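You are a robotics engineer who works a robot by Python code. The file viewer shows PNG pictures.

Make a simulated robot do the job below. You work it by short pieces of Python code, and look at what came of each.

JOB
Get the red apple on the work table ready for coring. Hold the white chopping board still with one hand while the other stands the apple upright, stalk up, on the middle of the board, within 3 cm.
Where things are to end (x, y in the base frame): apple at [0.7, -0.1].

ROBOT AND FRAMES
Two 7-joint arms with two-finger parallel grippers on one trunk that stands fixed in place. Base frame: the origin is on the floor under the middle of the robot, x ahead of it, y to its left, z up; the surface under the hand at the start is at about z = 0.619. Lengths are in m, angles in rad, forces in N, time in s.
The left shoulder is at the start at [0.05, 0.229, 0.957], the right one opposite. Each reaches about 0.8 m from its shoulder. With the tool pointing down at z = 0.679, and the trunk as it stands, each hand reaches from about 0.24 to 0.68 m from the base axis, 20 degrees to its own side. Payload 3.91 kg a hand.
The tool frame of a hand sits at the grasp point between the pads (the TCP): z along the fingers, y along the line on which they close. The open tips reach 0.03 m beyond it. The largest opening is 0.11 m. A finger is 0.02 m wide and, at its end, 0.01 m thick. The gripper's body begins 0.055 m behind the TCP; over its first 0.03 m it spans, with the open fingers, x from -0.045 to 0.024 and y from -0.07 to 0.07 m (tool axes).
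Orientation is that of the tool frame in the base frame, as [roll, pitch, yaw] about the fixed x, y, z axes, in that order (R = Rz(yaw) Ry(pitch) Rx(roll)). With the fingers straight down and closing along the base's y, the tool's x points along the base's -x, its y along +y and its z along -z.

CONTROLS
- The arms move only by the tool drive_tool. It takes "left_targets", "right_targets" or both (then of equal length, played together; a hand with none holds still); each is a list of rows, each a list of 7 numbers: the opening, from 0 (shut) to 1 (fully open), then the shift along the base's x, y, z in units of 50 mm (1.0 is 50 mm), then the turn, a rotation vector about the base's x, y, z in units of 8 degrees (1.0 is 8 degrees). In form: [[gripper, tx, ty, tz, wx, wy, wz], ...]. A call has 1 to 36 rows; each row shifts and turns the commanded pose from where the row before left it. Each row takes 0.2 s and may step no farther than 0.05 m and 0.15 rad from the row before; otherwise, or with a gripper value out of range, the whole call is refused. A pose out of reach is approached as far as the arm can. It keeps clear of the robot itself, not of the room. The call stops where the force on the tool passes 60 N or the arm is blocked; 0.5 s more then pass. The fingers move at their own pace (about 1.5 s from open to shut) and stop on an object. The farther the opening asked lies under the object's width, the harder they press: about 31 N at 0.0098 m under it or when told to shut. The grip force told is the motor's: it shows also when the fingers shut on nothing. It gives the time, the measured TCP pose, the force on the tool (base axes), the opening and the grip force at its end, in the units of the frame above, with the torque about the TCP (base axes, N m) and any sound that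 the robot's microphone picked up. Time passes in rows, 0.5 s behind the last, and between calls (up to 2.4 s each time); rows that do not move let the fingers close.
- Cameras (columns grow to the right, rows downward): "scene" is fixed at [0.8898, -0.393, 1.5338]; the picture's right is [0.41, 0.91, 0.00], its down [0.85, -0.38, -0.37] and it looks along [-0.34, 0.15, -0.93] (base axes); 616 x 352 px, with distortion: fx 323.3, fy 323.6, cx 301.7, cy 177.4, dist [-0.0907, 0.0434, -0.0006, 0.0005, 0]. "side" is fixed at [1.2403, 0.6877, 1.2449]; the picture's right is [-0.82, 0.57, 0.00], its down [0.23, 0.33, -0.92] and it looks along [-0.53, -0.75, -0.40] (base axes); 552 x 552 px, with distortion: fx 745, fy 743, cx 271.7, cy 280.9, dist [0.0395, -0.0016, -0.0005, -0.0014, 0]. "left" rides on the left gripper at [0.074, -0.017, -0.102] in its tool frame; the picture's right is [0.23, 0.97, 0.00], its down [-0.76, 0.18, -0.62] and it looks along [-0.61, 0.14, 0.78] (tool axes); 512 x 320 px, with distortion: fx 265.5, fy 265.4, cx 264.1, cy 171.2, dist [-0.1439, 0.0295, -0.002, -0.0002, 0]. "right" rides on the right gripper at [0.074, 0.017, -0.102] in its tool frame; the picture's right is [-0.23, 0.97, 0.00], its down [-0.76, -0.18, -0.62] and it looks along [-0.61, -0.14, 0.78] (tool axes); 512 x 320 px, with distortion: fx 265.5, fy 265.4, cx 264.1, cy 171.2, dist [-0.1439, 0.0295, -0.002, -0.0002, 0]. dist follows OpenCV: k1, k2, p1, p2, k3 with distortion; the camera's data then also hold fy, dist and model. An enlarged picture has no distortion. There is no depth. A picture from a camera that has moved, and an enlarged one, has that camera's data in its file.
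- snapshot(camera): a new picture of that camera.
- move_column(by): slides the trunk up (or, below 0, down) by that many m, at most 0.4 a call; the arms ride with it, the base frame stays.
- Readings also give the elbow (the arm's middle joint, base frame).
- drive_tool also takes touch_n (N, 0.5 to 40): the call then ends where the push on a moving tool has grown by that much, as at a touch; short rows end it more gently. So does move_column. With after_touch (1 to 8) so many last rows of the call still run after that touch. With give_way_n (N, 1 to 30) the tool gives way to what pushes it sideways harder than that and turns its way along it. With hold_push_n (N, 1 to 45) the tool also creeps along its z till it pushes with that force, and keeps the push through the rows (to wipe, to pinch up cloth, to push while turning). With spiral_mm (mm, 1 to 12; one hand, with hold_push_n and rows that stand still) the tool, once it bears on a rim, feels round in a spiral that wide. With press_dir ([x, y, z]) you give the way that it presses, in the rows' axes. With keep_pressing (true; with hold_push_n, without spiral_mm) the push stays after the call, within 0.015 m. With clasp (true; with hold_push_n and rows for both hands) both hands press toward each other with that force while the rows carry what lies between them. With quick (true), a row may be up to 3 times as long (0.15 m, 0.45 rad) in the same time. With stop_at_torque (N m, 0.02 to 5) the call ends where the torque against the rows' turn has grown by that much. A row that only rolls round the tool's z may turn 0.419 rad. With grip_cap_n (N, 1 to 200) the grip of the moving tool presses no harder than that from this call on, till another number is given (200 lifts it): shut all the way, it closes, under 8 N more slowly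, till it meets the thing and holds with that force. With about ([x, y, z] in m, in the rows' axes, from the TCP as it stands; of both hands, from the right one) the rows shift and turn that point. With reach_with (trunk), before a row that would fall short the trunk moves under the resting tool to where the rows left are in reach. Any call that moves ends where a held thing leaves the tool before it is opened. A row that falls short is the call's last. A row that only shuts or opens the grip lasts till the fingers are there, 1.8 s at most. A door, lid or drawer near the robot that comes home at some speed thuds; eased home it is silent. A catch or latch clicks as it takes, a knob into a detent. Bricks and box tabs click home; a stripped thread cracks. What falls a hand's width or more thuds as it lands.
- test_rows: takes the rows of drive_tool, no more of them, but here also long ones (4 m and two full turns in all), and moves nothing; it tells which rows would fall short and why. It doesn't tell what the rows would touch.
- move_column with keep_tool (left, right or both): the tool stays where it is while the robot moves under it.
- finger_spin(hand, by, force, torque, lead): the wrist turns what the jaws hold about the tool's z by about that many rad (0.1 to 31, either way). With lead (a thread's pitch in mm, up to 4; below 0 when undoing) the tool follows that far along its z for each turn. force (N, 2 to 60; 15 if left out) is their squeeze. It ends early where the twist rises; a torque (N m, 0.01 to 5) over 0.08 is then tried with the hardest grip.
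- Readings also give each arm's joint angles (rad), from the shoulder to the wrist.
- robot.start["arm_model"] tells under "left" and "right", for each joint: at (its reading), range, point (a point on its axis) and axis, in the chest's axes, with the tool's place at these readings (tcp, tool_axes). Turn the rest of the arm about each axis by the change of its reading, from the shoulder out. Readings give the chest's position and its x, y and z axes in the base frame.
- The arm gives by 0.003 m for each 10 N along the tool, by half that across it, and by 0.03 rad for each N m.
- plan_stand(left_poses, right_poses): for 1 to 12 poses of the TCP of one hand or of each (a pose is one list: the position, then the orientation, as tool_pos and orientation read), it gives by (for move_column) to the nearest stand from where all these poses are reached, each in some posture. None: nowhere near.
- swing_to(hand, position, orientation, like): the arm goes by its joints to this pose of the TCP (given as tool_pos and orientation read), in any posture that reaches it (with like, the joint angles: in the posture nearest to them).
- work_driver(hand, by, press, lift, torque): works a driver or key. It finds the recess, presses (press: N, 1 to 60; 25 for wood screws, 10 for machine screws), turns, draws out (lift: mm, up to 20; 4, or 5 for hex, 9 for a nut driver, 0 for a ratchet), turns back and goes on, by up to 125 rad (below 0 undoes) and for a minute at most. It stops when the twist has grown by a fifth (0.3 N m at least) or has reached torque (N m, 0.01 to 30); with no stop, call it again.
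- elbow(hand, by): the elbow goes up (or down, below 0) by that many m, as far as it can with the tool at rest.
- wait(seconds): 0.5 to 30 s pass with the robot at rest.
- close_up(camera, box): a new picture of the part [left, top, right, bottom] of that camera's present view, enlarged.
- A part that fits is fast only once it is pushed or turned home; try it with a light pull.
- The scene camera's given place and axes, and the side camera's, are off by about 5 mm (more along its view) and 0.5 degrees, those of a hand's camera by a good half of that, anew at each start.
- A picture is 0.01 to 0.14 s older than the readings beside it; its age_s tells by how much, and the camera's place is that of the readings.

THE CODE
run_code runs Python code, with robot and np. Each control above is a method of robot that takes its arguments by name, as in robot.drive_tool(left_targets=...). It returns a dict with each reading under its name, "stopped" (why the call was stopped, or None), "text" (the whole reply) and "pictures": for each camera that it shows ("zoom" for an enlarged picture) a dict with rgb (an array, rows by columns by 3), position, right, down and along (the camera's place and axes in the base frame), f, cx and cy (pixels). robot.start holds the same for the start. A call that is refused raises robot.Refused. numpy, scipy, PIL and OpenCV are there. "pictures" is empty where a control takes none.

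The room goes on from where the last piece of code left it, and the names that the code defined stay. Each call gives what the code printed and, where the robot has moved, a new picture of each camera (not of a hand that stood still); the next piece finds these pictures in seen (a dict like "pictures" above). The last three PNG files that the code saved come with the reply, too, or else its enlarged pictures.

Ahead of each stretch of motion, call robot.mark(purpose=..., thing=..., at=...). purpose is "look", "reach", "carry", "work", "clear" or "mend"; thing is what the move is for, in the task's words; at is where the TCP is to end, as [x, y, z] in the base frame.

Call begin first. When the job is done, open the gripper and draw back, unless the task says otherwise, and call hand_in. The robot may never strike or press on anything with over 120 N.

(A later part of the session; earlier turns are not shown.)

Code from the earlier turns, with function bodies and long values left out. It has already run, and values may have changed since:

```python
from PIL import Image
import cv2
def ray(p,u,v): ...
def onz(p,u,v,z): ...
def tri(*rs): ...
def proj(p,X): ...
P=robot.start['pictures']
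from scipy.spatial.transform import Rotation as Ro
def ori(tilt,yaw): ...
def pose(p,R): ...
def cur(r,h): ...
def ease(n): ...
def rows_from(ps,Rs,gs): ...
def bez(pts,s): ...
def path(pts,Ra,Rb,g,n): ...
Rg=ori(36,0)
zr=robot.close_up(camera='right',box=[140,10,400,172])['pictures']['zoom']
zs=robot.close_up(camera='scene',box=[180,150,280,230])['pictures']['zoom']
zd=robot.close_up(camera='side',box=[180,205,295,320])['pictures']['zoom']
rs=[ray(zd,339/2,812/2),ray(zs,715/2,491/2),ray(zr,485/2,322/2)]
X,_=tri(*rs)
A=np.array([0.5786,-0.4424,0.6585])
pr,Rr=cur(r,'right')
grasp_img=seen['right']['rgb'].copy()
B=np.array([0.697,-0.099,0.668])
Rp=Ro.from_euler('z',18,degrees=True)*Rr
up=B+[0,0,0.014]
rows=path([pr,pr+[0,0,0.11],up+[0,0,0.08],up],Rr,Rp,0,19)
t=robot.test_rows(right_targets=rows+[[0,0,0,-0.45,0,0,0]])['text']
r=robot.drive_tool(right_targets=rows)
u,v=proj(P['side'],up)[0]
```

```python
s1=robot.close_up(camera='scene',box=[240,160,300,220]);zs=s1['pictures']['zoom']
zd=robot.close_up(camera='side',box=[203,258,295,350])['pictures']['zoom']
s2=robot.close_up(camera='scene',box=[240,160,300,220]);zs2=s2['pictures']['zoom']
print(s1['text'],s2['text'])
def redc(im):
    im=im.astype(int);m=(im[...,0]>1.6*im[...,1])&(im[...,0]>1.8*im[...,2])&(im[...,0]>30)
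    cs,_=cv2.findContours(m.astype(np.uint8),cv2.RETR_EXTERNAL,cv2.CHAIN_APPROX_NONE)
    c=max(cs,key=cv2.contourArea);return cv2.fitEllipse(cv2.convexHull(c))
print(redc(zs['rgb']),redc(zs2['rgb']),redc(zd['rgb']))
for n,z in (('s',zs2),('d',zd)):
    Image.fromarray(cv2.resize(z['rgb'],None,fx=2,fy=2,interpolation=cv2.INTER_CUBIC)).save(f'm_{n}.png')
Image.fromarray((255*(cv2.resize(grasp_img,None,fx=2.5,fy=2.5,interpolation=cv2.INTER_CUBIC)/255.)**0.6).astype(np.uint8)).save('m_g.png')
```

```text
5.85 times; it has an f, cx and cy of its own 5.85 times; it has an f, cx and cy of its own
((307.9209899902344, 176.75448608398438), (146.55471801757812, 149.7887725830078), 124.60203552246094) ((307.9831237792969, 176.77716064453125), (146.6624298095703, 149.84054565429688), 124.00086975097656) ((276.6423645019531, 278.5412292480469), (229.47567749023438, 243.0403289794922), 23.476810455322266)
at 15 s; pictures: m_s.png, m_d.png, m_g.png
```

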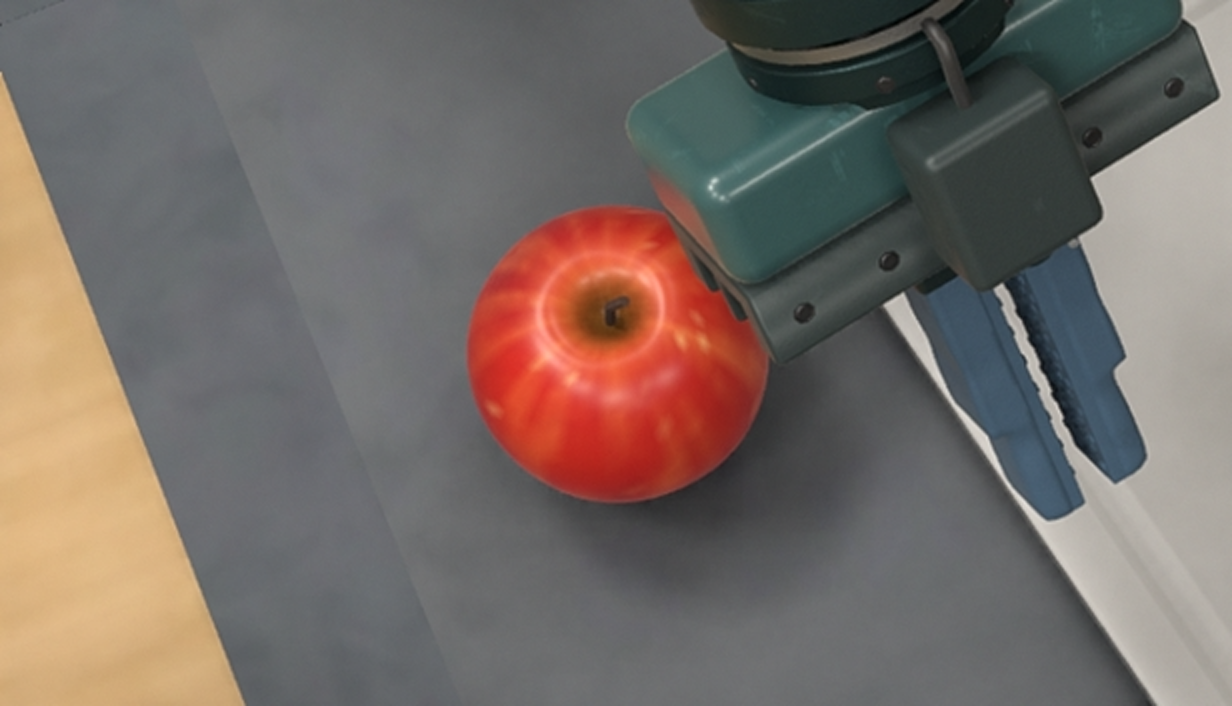

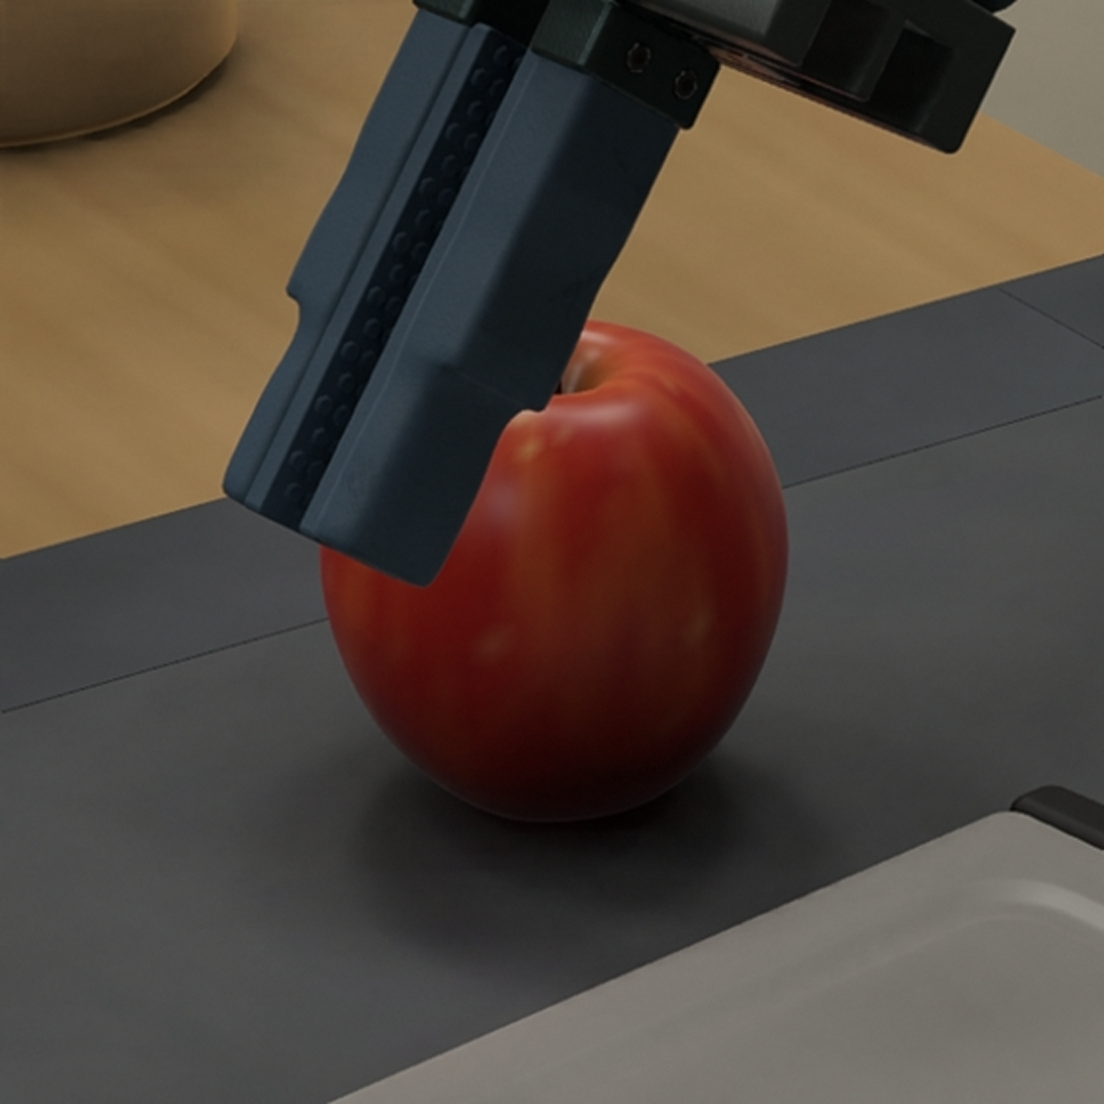

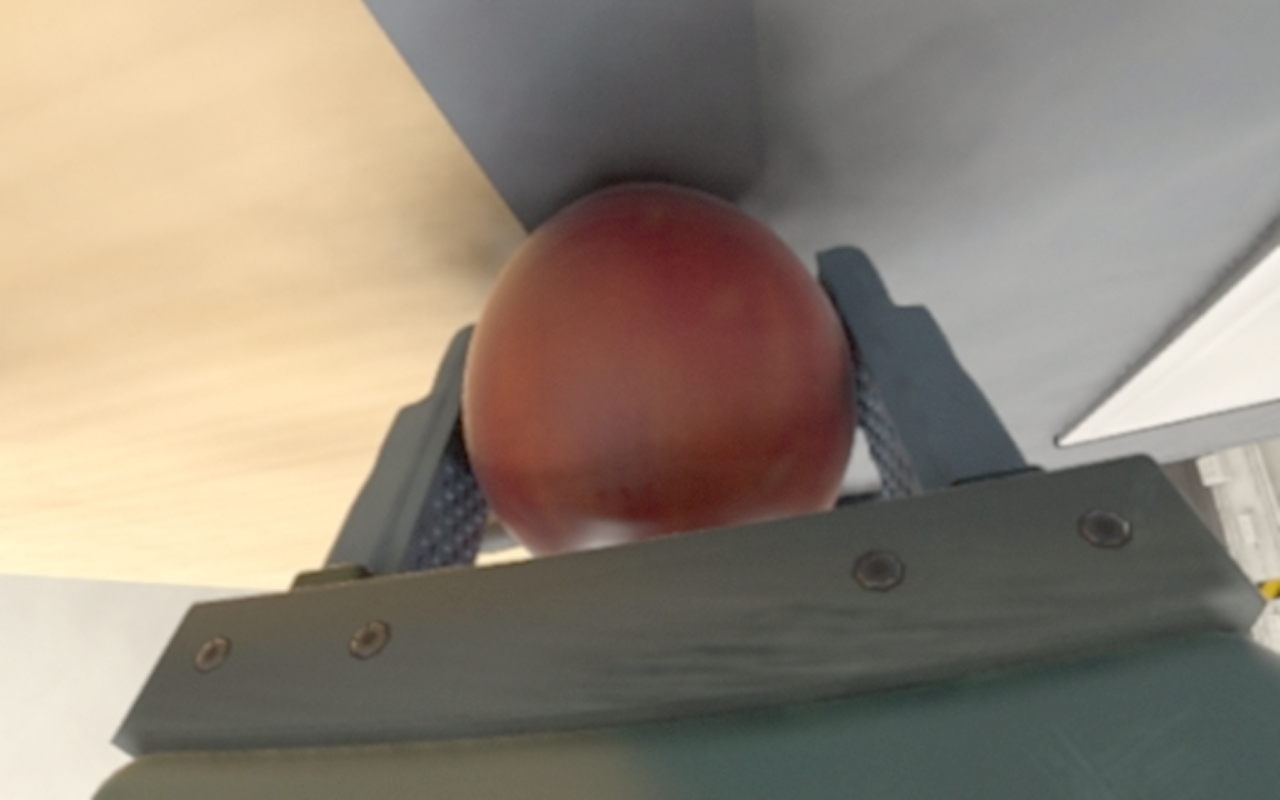

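```python
A2,e=tri(ray(zd,537/2,567/2),ray(zs2,615/2,343.3/2));print('apple now',A2,e)
# earlier grasp, in the tool frame
camT=dict(P['right']);p0,Rr0=cur(robot.start,'right')
camT['position']=Rr0.inv().apply(P['right']['position']-p0)
for k in('right','down','along'):camT[k]=Rr0.inv().apply(P['right'][k])
def in_tool(l,rr,dia=0.0735):
    o,d1=ray(camT,*l);_,d2=ray(camT,*rr);h=np.arccos(d1@d2)/2;m=(d1+d2)/np.linalg.norm(d1+d2)
    return o+m*dia/2/np.sin(h)
print('in tool',in_tool((465/2.5,415/2.5),(856/2.5,375/2.5)))
print('TCP px',proj(camT,[0,0,0])*2.5)
# board edge next to the apple
print(onz(zs2,(935-4)/2,(390-10.7)/2,0.629),onz(zs2,(1155-4)/2,(703-10.7)/2,0.629))
print(onz(zd,(1005-17.5)/2,(812+15)/2,0.629),onz(zd,(335-17.5)/2,(1100+15)/2,0.629))
zh=robot.snapshot(camera='right');print(zh['text'])
```

```text
apple now [ 0.5666 -0.3479  0.6583] [0.0002083430491279439, 0.00020834304912792554]
in tool [ 0.0017 -0.0011  0.0024]
TCP px [[667.9467 407.9226]]
[ 0.5978 -0.2774  0.629 ] [ 0.694  -0.2611  0.629 ]
[ 0.5273 -0.2839  0.629 ] [ 0.6582 -0.2661  0.629 ]
taken
at 15 s; pictures: none, as the robot has not moved
```

```python
pr,Rr=cur(r,'right')
Rg=ori(35,9);xg,yg,zg=Rg.as_matrix().T
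G=A2+0.003*xg
pts=[pr,pr-0.07*zg+[0,0,0.01],G-0.16*zg,G-0.09*zg,G]
# clearance of the fingers from the apple and its stalk along the way
n=17
for i,s in enumerate(ease(n)):
    p=bez(pts,s);gap=np.clip((i*0.2-0.4)*0.11/1.5,0,0.099)
    F=np.array([p+Rg.apply([x,sy*(gap/2+t),z]) for x in(-.01,0,.01) for sy in(-1,1) for t in(0,.011) for z in np.linspace(-.055,.03,12)])
    print(i,p,round(gap,3),round(np.linalg.norm(F-A2,axis=1).min()-0.038,3),round(np.linalg.norm(p+Rg.apply([0.074,0.017,-0.102])-A2)-0.038,3))
rows=path(pts,Rr,Rg,0.9,n)
print(max(np.linalg.norm(x[1:4]) for x in rows),robot.test_rows(right_targets=rows)['text'])
```

```text
0 [ 0.6402 -0.27    0.7409] 0.0 0.082 0.115
1 [ 0.6388 -0.2702  0.7432] 0.0 0.082 0.117
2 [ 0.6343 -0.2714  0.7494] 0.0 0.082 0.123
3 [ 0.6258 -0.2743  0.7582] 0.015 0.077 0.132
4 [ 0.6127 -0.28    0.7675] 0.029 0.07 0.142
5 [ 0.5953 -0.289   0.7752] 0.044 0.062 0.153
6 [ 0.5752 -0.3007  0.7792] 0.059 0.056 0.164
7 [ 0.555  -0.314   0.7784] 0.073 0.052 0.173
8 [ 0.5379 -0.327   0.7723] 0.088 0.049 0.178
9 [ 0.5263 -0.338   0.7613] 0.099 0.047 0.178
10 [ 0.5217 -0.3458  0.7463] 0.099 0.041 0.172
11 [ 0.5237 -0.3503  0.7289] 0.099 0.031 0.16
12 [ 0.5306 -0.3519  0.7106] 0.099 0.02 0.144
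13 [ 0.54   -0.3516  0.6932] 0.099 0.013 0.128
14 [ 0.5495 -0.3505  0.6781] 0.099 0.012 0.112
15 [ 0.5574 -0.3494  0.6664] 0.099 0.012 0.101
16 [ 0.5624 -0.3486  0.6591] 0.099 0.012 0.093
17 [ 0.5642 -0.3483  0.6566] 0.099 0.012 0.091
0.483512005812686 every row is in reach
at 15 s; pictures: scene, right, side
```

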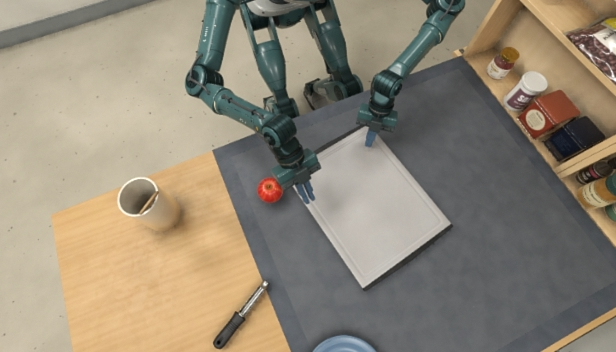

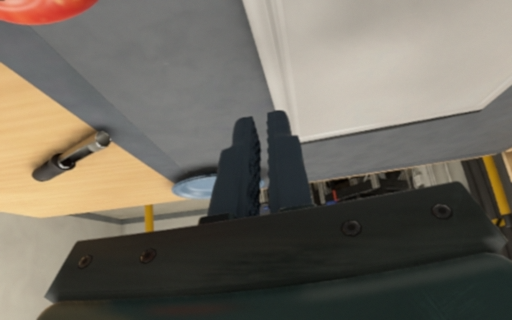

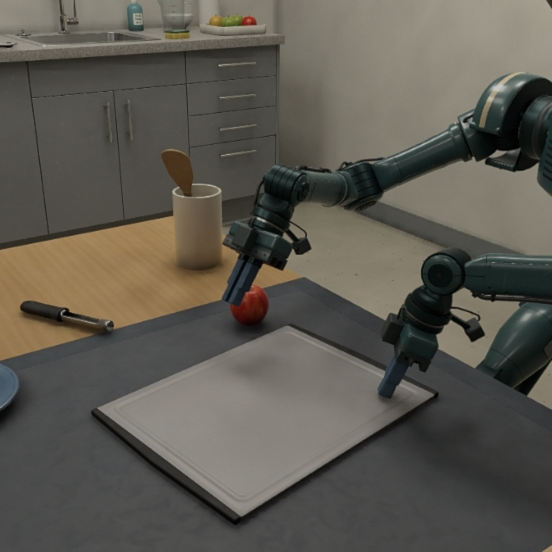

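```python
robot.mark(purpose='mend',thing='red apple',at=list(map(float,G)))
r=robot.drive_tool(right_targets=rows,grip_cap_n=200);print(r['stopped'],r['right_tool_pos'],r['right_orientation'],r['right_wrist_force'],r['right_finger_gap'])
if r['stopped'] is None and np.linalg.norm(np.array(r['right_tool_pos'])-G)<0.003:
    r=robot.drive_tool(right_targets=[[0,0,0,0,0,0,0]]);print(r['text'])
zd=robot.close_up(camera='side',box=[203,258,295,350])['pictures']['zoom']
zs=robot.close_up(camera='scene',box=[240,160,300,220])['pictures']['zoom']
```

```text
None [0.5635, -0.3498, 0.6563] [-3.141, 0.611, -2.984] [0.5, 0.8, -1.1] 0.0993
time: 19.8
left_tool_pos: [0.5357, -0.003, 0.6605]
left_orientation: [3.139, 0.352, 2.444]
left_wrist_force: [-2.3, 2.2, 9.8]
left_mean force: [-2.17, 1.67, 9.3]
left_still pressing with: 10
left_ft_torque: [0.06, 0.07, -0.02]
left_finger_gap: 0.0
left_gripper_force: 23.9
left_joint angles: [1.349, 0.293, -1.637, 1.417, -1.934, 1.1, -2.639]
left_elbow: [0.3456, 0.2977, 0.8908]
right_tool_pos: [0.5638, -0.3495, 0.6567]
right_orientation: [3.141, 0.608, -2.985]
right_wrist_force: [1.5, 0.9, 1.3]
right_mean force: [0.1, 0.21, 0.49]
right_ft_torque: [0.01, 0.02, 0.01]
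right_finger_gap: 0.0697
right_gripper_force: 30.9
right_joint angles: [0.59, 0.911, -0.635, 1.599, 0.881, -1.052, 0.276]
right_elbow: [0.1752, -0.4709, 0.8]
right joints allow a turn about the tool's z of: [4.014, -3.491]
trunk travel left (down, up): [-0.177, 0.326]
chest position: [-0.0002, 0.0007, 0.9576]
chest axes: [[1.0, 0.0, 0.001], [0.0, 1.0, -0.0002], [-0.001, 0.0002, 1.0]]
at 20 s; pictures: scene, right, side, 088_zoom.png, 089_zoom.png
```

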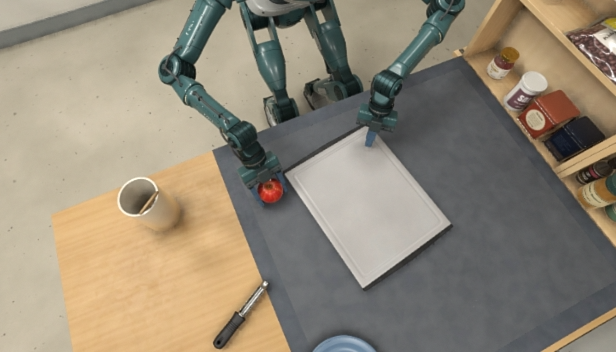

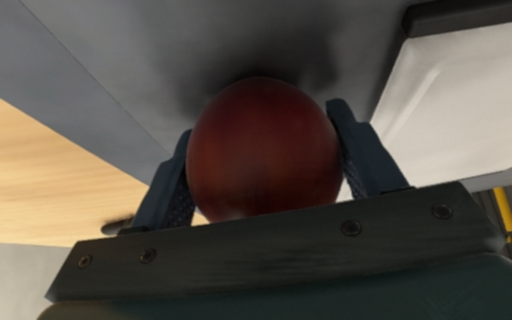

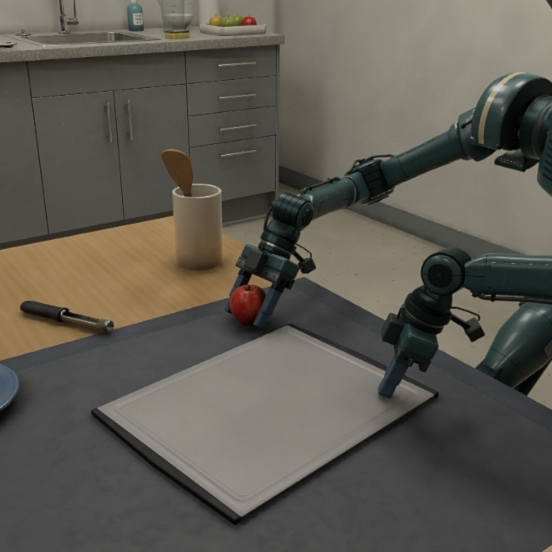

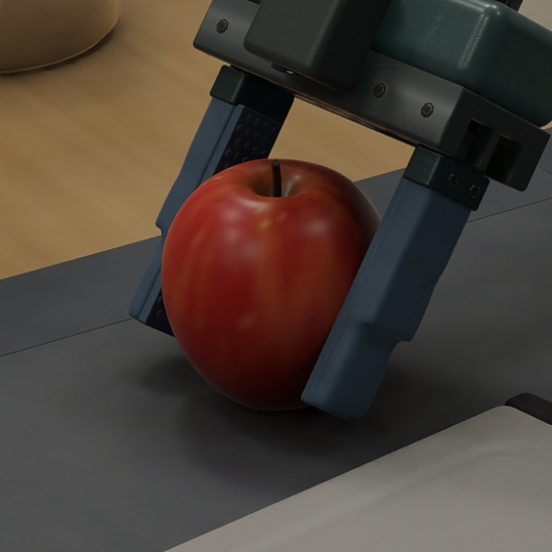

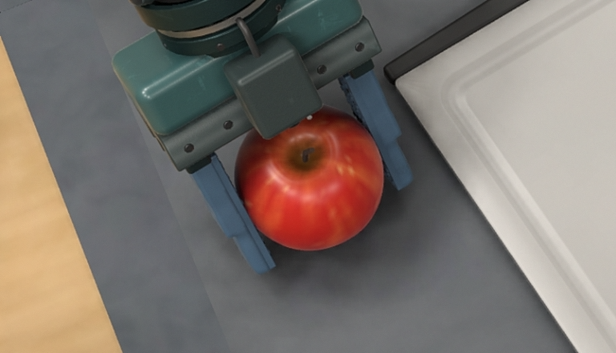

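```python
pr,Rr=cur(r,'right');grasp_img2=seen['right']['rgb'].copy()
B=np.array([0.695,-0.100,pr[2]+0.010]);Rp=Ro.from_euler('z',9,degrees=True)*Rr
up=B+[0,0,0.010]
rows=path([pr,pr+[0,0,0.06],up+[0,0,0.03],up],Rr,Rp,0,22)
print(max(np.linalg.norm(x[1:4]) for x in rows))
t=robot.test_rows(right_targets=rows+[[0,0,0,-0.35,0,0,0]])['text'];print(t)
assert 'every row' in t
robot.mark(purpose='carry',thing='red apple',at=list(map(float,B)))
r=robot.drive_tool(right_targets=rows);print(r['text'])
u,v=proj(P['side'],up)[0];boxd=[int(u-50),int(v-55),int(u+50),int(v+45)]
z1=robot.close_up(camera='side',box=boxd)['pictures']['zoom']
u,v=proj(P['scene'],up)[0];boxs=[int(u-30),int(v-30),int(u+30),int(v+30)]
z2=robot.close_up(camera='scene',box=boxs)['pictures']['zoom']
```

```text
0.5982111971762367
every row is in reach
time: 24.5
left_tool_pos: [0.5358, -0.003, 0.6605]
left_orientation: [3.139, 0.352, 2.444]
left_wrist_force: [-2.7, 2.3, 9.7]
left_still pressing with: 10
left_ft_torque: [0.1, 0.05, -0.02]
left_finger_gap: 0.0
left_gripper_force: 24.4
left_joint angles: [1.351, 0.295, -1.635, 1.417, -1.932, 1.1, -2.639]
left_elbow: [0.3448, 0.2999, 0.8887]
right_tool_pos: [0.6951, -0.099, 0.6757]
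right_orientation: [-3.141, 0.606, -2.831]
right_wrist_force: [-0.1, 0.9, -1.6]
right_ft_torque: [0.01, 0.01, -0.03]
right_finger_gap: 0.0697
right_gripper_force: 30.8
right_joint angles: [1.052, 0.169, -0.86, 0.913, 0.668, -1.077, 0.229]
right_elbow: [0.3234, -0.2665, 0.8153]
right joints allow a turn about the tool's z of: [3.316, -3.491]
trunk travel left (down, up): [-0.177, 0.326]
chest position: [-0.0001, 0.0007, 0.9572]
chest axes: [[1.0, 0.0, 0.0008], [0.0, 1.0, -0.0001], [-0.0008, 0.0001, 1.0]]
at 25 s; pictures: scene, right, side, 093_zoom.png, 094_zoom.png
```

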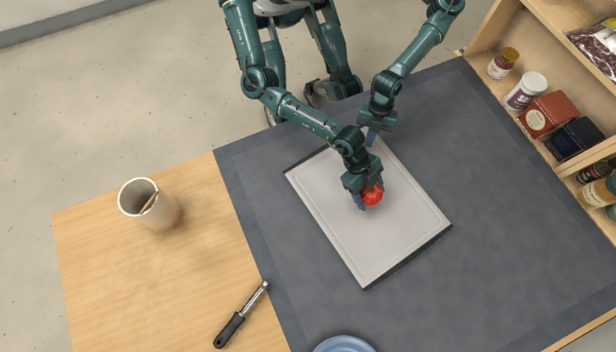

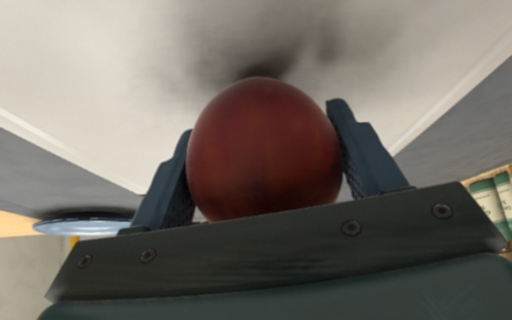

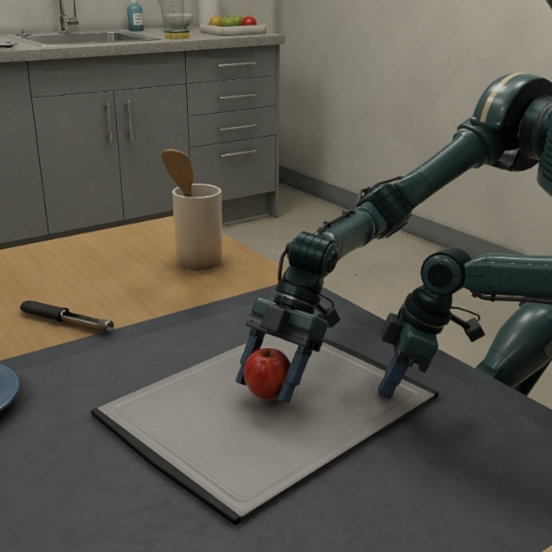

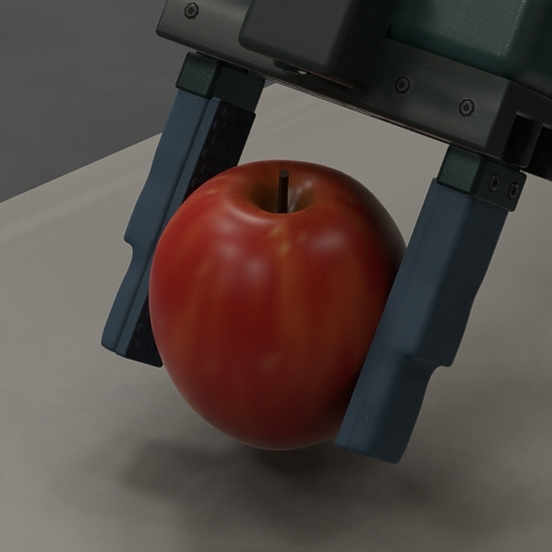

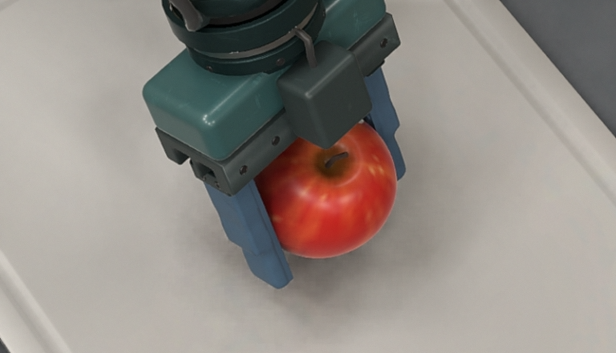

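```python
r=robot.drive_tool(right_targets=[[0,0,0,-0.04,0,0,0]]*3+[[0,0,0,-0.025,0,0,0]]*7,touch_n=3);print(r['text'])
z1=robot.close_up(camera='side',box=boxd)['pictures']['zoom']
```

```text
time: 27.0
left_tool_pos: [0.5357, -0.003, 0.6605]
left_orientation: [3.139, 0.352, 2.444]
left_wrist_force: [-2.1, 2.8, 12.3]
left_still pressing with: 10
left_ft_torque: [0.09, 0.08, 0.01]
left_finger_gap: 0.0
left_gripper_force: 24.0
left_joint angles: [1.351, 0.295, -1.635, 1.417, -1.934, 1.1, -2.639]
left_elbow: [0.3448, 0.2999, 0.8887]
right_tool_pos: [0.6949, -0.098, 0.6652]
right_orientation: [-3.141, 0.606, -2.831]
right_wrist_force: [-0.1, 0.2, -1.6]
right_ft_torque: [-0.01, 0.04, 0.0]
right_finger_gap: 0.0697
right_gripper_force: 30.0
right_joint angles: [1.04, 0.162, -0.86, 0.894, 0.663, -1.052, 0.222]
right_elbow: [0.3206, -0.2621, 0.8133]
right joints allow a turn about the tool's z of: [3.316, -3.491]
trunk travel left (down, up): [-0.177, 0.326]
chest position: [-0.0003, 0.0007, 0.9572]
chest axes: [[1.0, 0.0, 0.001], [0.0, 1.0, -0.0001], [-0.001, 0.0001, 1.0]]
stopped in row 10 (right hand): the force on the tool changed by as much as was asked; the commanded pose now lies on the row's line, as far along as the tool got
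at 27 s; pictures: scene, right, side, 097_zoom.png
```

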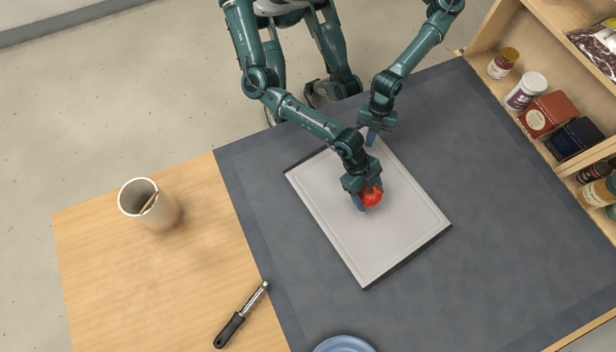

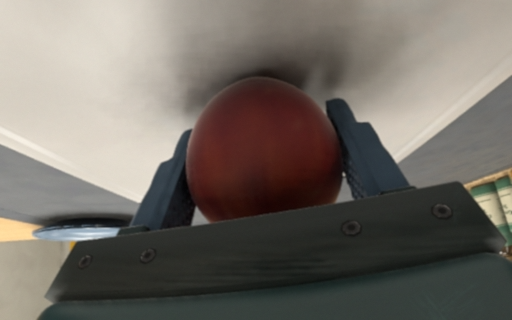

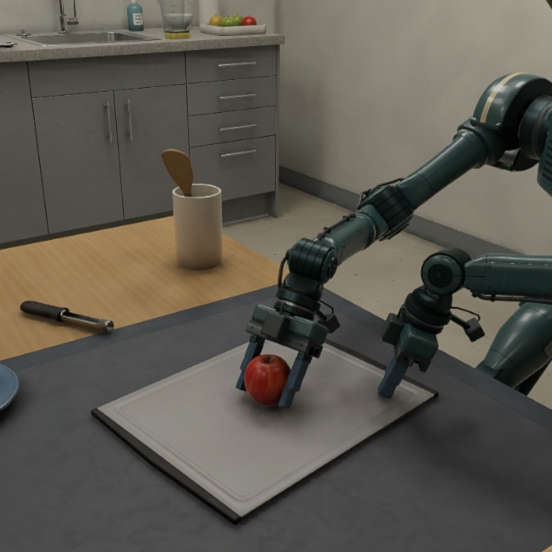

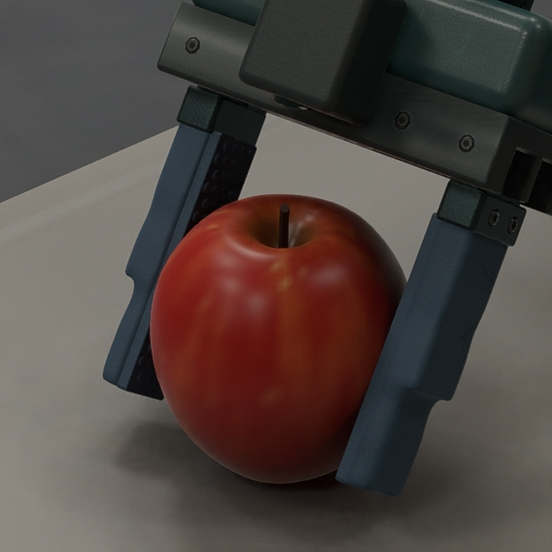

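```python
pr,Rr=cur(r,'right');zt=Rr.as_matrix()[:,2]
E=np.array([0.585,-0.19,0.82])
rows=path([pr,pr-0.07*zt,pr-0.14*zt,E],Rr,Rr,0.95,11)
t=robot.test_rows(right_targets=rows)['text'];print(t)
assert 'every row' in t
robot.mark(purpose='clear',thing='red apple',at=list(map(float,E)))
r=robot.drive_tool(right_targets=[[0.95,0,0,0,0,0,0]]);print(r['stopped'],r['right_finger_gap'])
if r['right_finger_gap']>0.095:
    r=robot.drive_tool(right_targets=rows);print(r['text'])
z1=robot.close_up(camera='side',box=boxd)['pictures']['zoom']
z2=robot.close_up(camera='scene',box=boxs)['pictures']['zoom']
```

```text
every row is in reach
None 0.1047
time: 30.7
left_tool_pos: [0.5357, -0.003, 0.6605]
left_orientation: [3.139, 0.352, 2.444]
left_wrist_force: [-2.8, 3.5, 10.8]
left_still pressing with: 10
left_ft_torque: [0.08, 0.06, 0.0]
left_finger_gap: 0.0
left_gripper_force: 24.5
left_joint angles: [1.351, 0.293, -1.635, 1.417, -1.934, 1.1, -2.639]
left_elbow: [0.3448, 0.2999, 0.8887]
right_tool_pos: [0.5838, -0.1919, 0.8197]
right_orientation: [-3.141, 0.609, -2.832]
right_wrist_force: [0.5, 0.0, 0.0]
right_ft_torque: [0.0, -0.03, 0.02]
right_finger_gap: 0.1047
right_gripper_force: 0.1
right_joint angles: [0.99, 0.588, -0.663, 1.703, 0.846, -1.566, 0.374]
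right_elbow: [0.285, -0.3914, 0.8228]
right joints allow a turn about the tool's z of: [3.491, -3.491]
trunk travel left (down, up): [-0.177, 0.326]
chest position: [-0.0003, 0.0007, 0.9572]
chest axes: [[1.0, 0.0, 0.0011], [0.0, 1.0, -0.0001], [-0.0011, 0.0001, 1.0]]
at 31 s; pictures: scene, right, side, 102_zoom.png, 103_zoom.png
```

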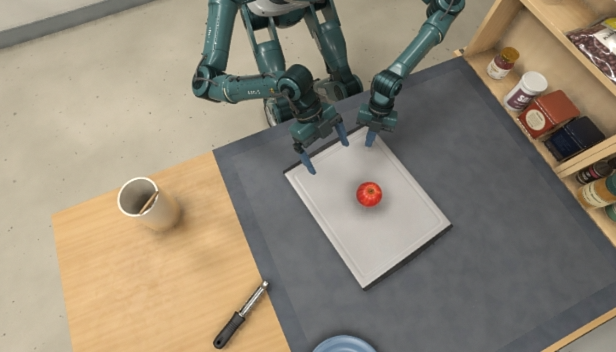

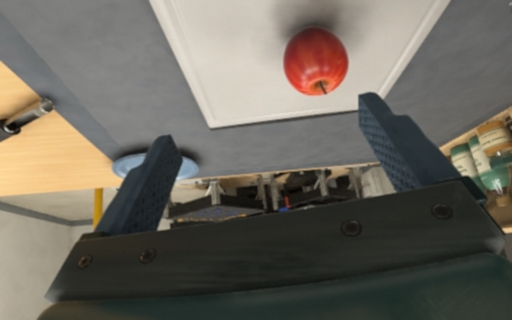

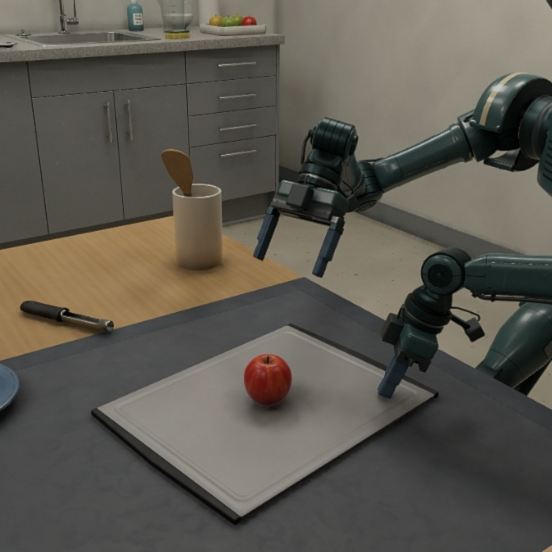

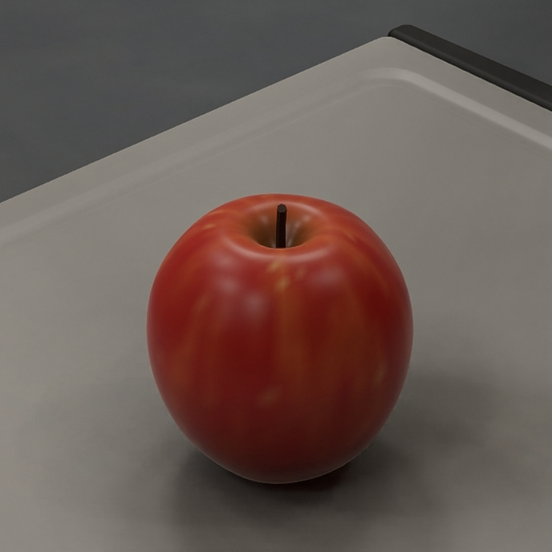

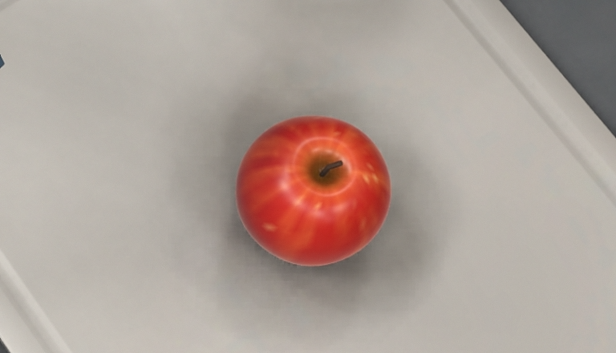

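```python
X,e=tri(ray(z1,280,336),ray(z2,314,191));print('apple',X,e,'stalk',tri(ray(z1,281,207),ray(z2,340,163)))
assert np.linalg.norm(X[:2]-[0.7,-0.1])<0.015
pl,Rl=cur(r,'left');EL=np.array([0.49,0.06,0.80])
rows=path([pl,pl+[0,0,0.07],EL],Rl,Rl,1,10)
for x in rows[:2]:x[0]=0
t=robot.test_rows(left_targets=rows)['text'];print(t)
assert 'every row' in t
robot.mark(purpose='clear',thing='white chopping board',at=list(map(float,EL)))
r=robot.drive_tool(left_targets=rows);print(r['text'])
z3=robot.close_up(camera='side',box=boxd)['pictures']['zoom']
z4=robot.close_up(camera='scene',box=boxs)['pictures']['zoom']
print(redc(z1['rgb'])[0],redc(z3['rgb'])[0],redc(z2['rgb'])[0],redc(z4['rgb'])[0])
```

```text
apple [ 0.699  -0.0969  0.6686] [0.0023828933769965382, 0.0023828933769964268] stalk (array([ 0.7009, -0.0935,  0.7103]), [0.0024338146611976594, 0.0024338146611977527])
every row is in reach
time: 32.9
left_tool_pos: [0.4877, 0.0613, 0.7948]
left_orientation: [3.14, 0.345, 2.446]
left_wrist_force: [0.1, 0.4, 0.5]
left_ft_torque: [-0.03, 0.02, -0.03]
left_finger_gap: 0.1098
left_gripper_force: 0.1
left_joint angles: [1.564, 0.565, -1.51, 1.805, -1.747, 1.333, -2.58]
left_elbow: [0.3205, 0.378, 0.956]
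right_tool_pos: [0.5846, -0.1909, 0.8197]
right_orientation: [3.141, 0.607, -2.831]
right_wrist_force: [0.1, -0.1, -0.7]
right_ft_torque: [0.01, 0.0, 0.02]
right_finger_gap: 0.1047
right_gripper_force: 0.1
right_joint angles: [0.991, 0.586, -0.663, 1.702, 0.846, -1.566, 0.374]
right_elbow: [0.2791, -0.3919, 0.8225]
left joints allow a turn about the tool's z of: [0.349, -5.934]
trunk travel left (down, up): [-0.177, 0.326]
chest position: [-0.0005, -0.0004, 0.9565]
chest axes: [[1.0, 0.0, 0.0001], [0.0, 1.0, 0.0], [-0.0001, 0.0, 1.0]]
(279.2516784667969, 334.0240173339844) (279.3887023925781, 333.9012145996094) (313.1016540527344, 189.70396423339844) (313.1086120605469, 189.71646118164062)
at 33 s; pictures: scene, left, side, 107_zoom.png, 108_zoom.png
```

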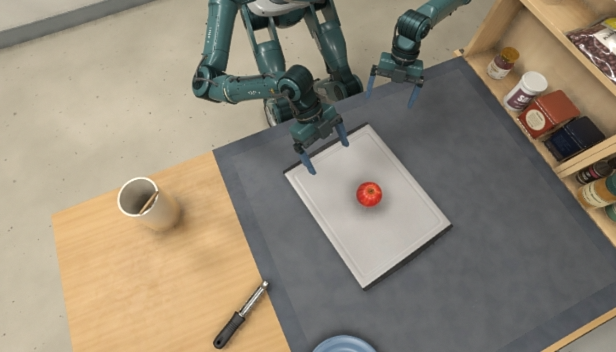

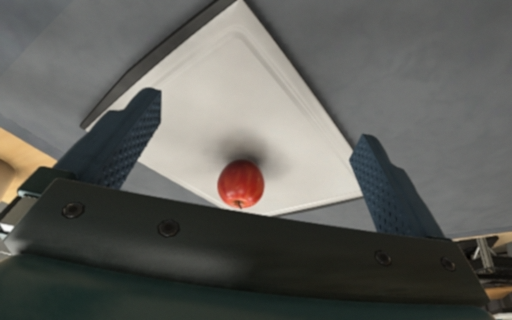

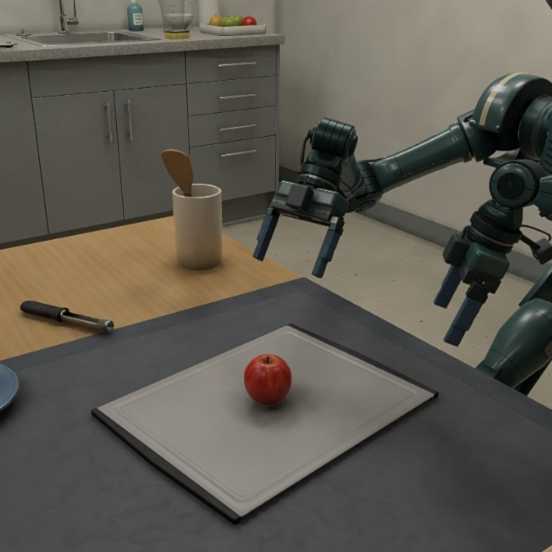

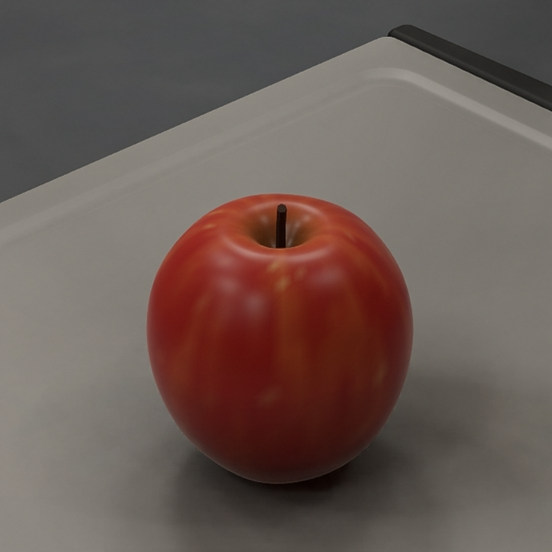

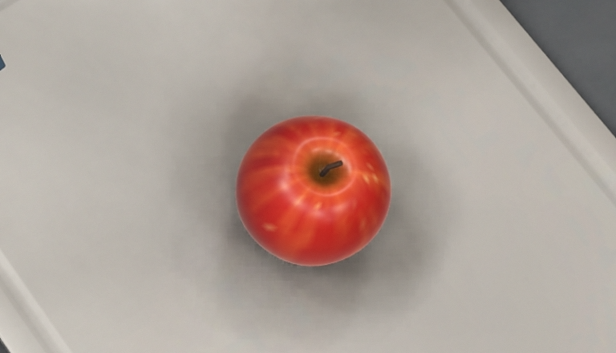

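Request:
hand_in()

```text
Handed in.
```

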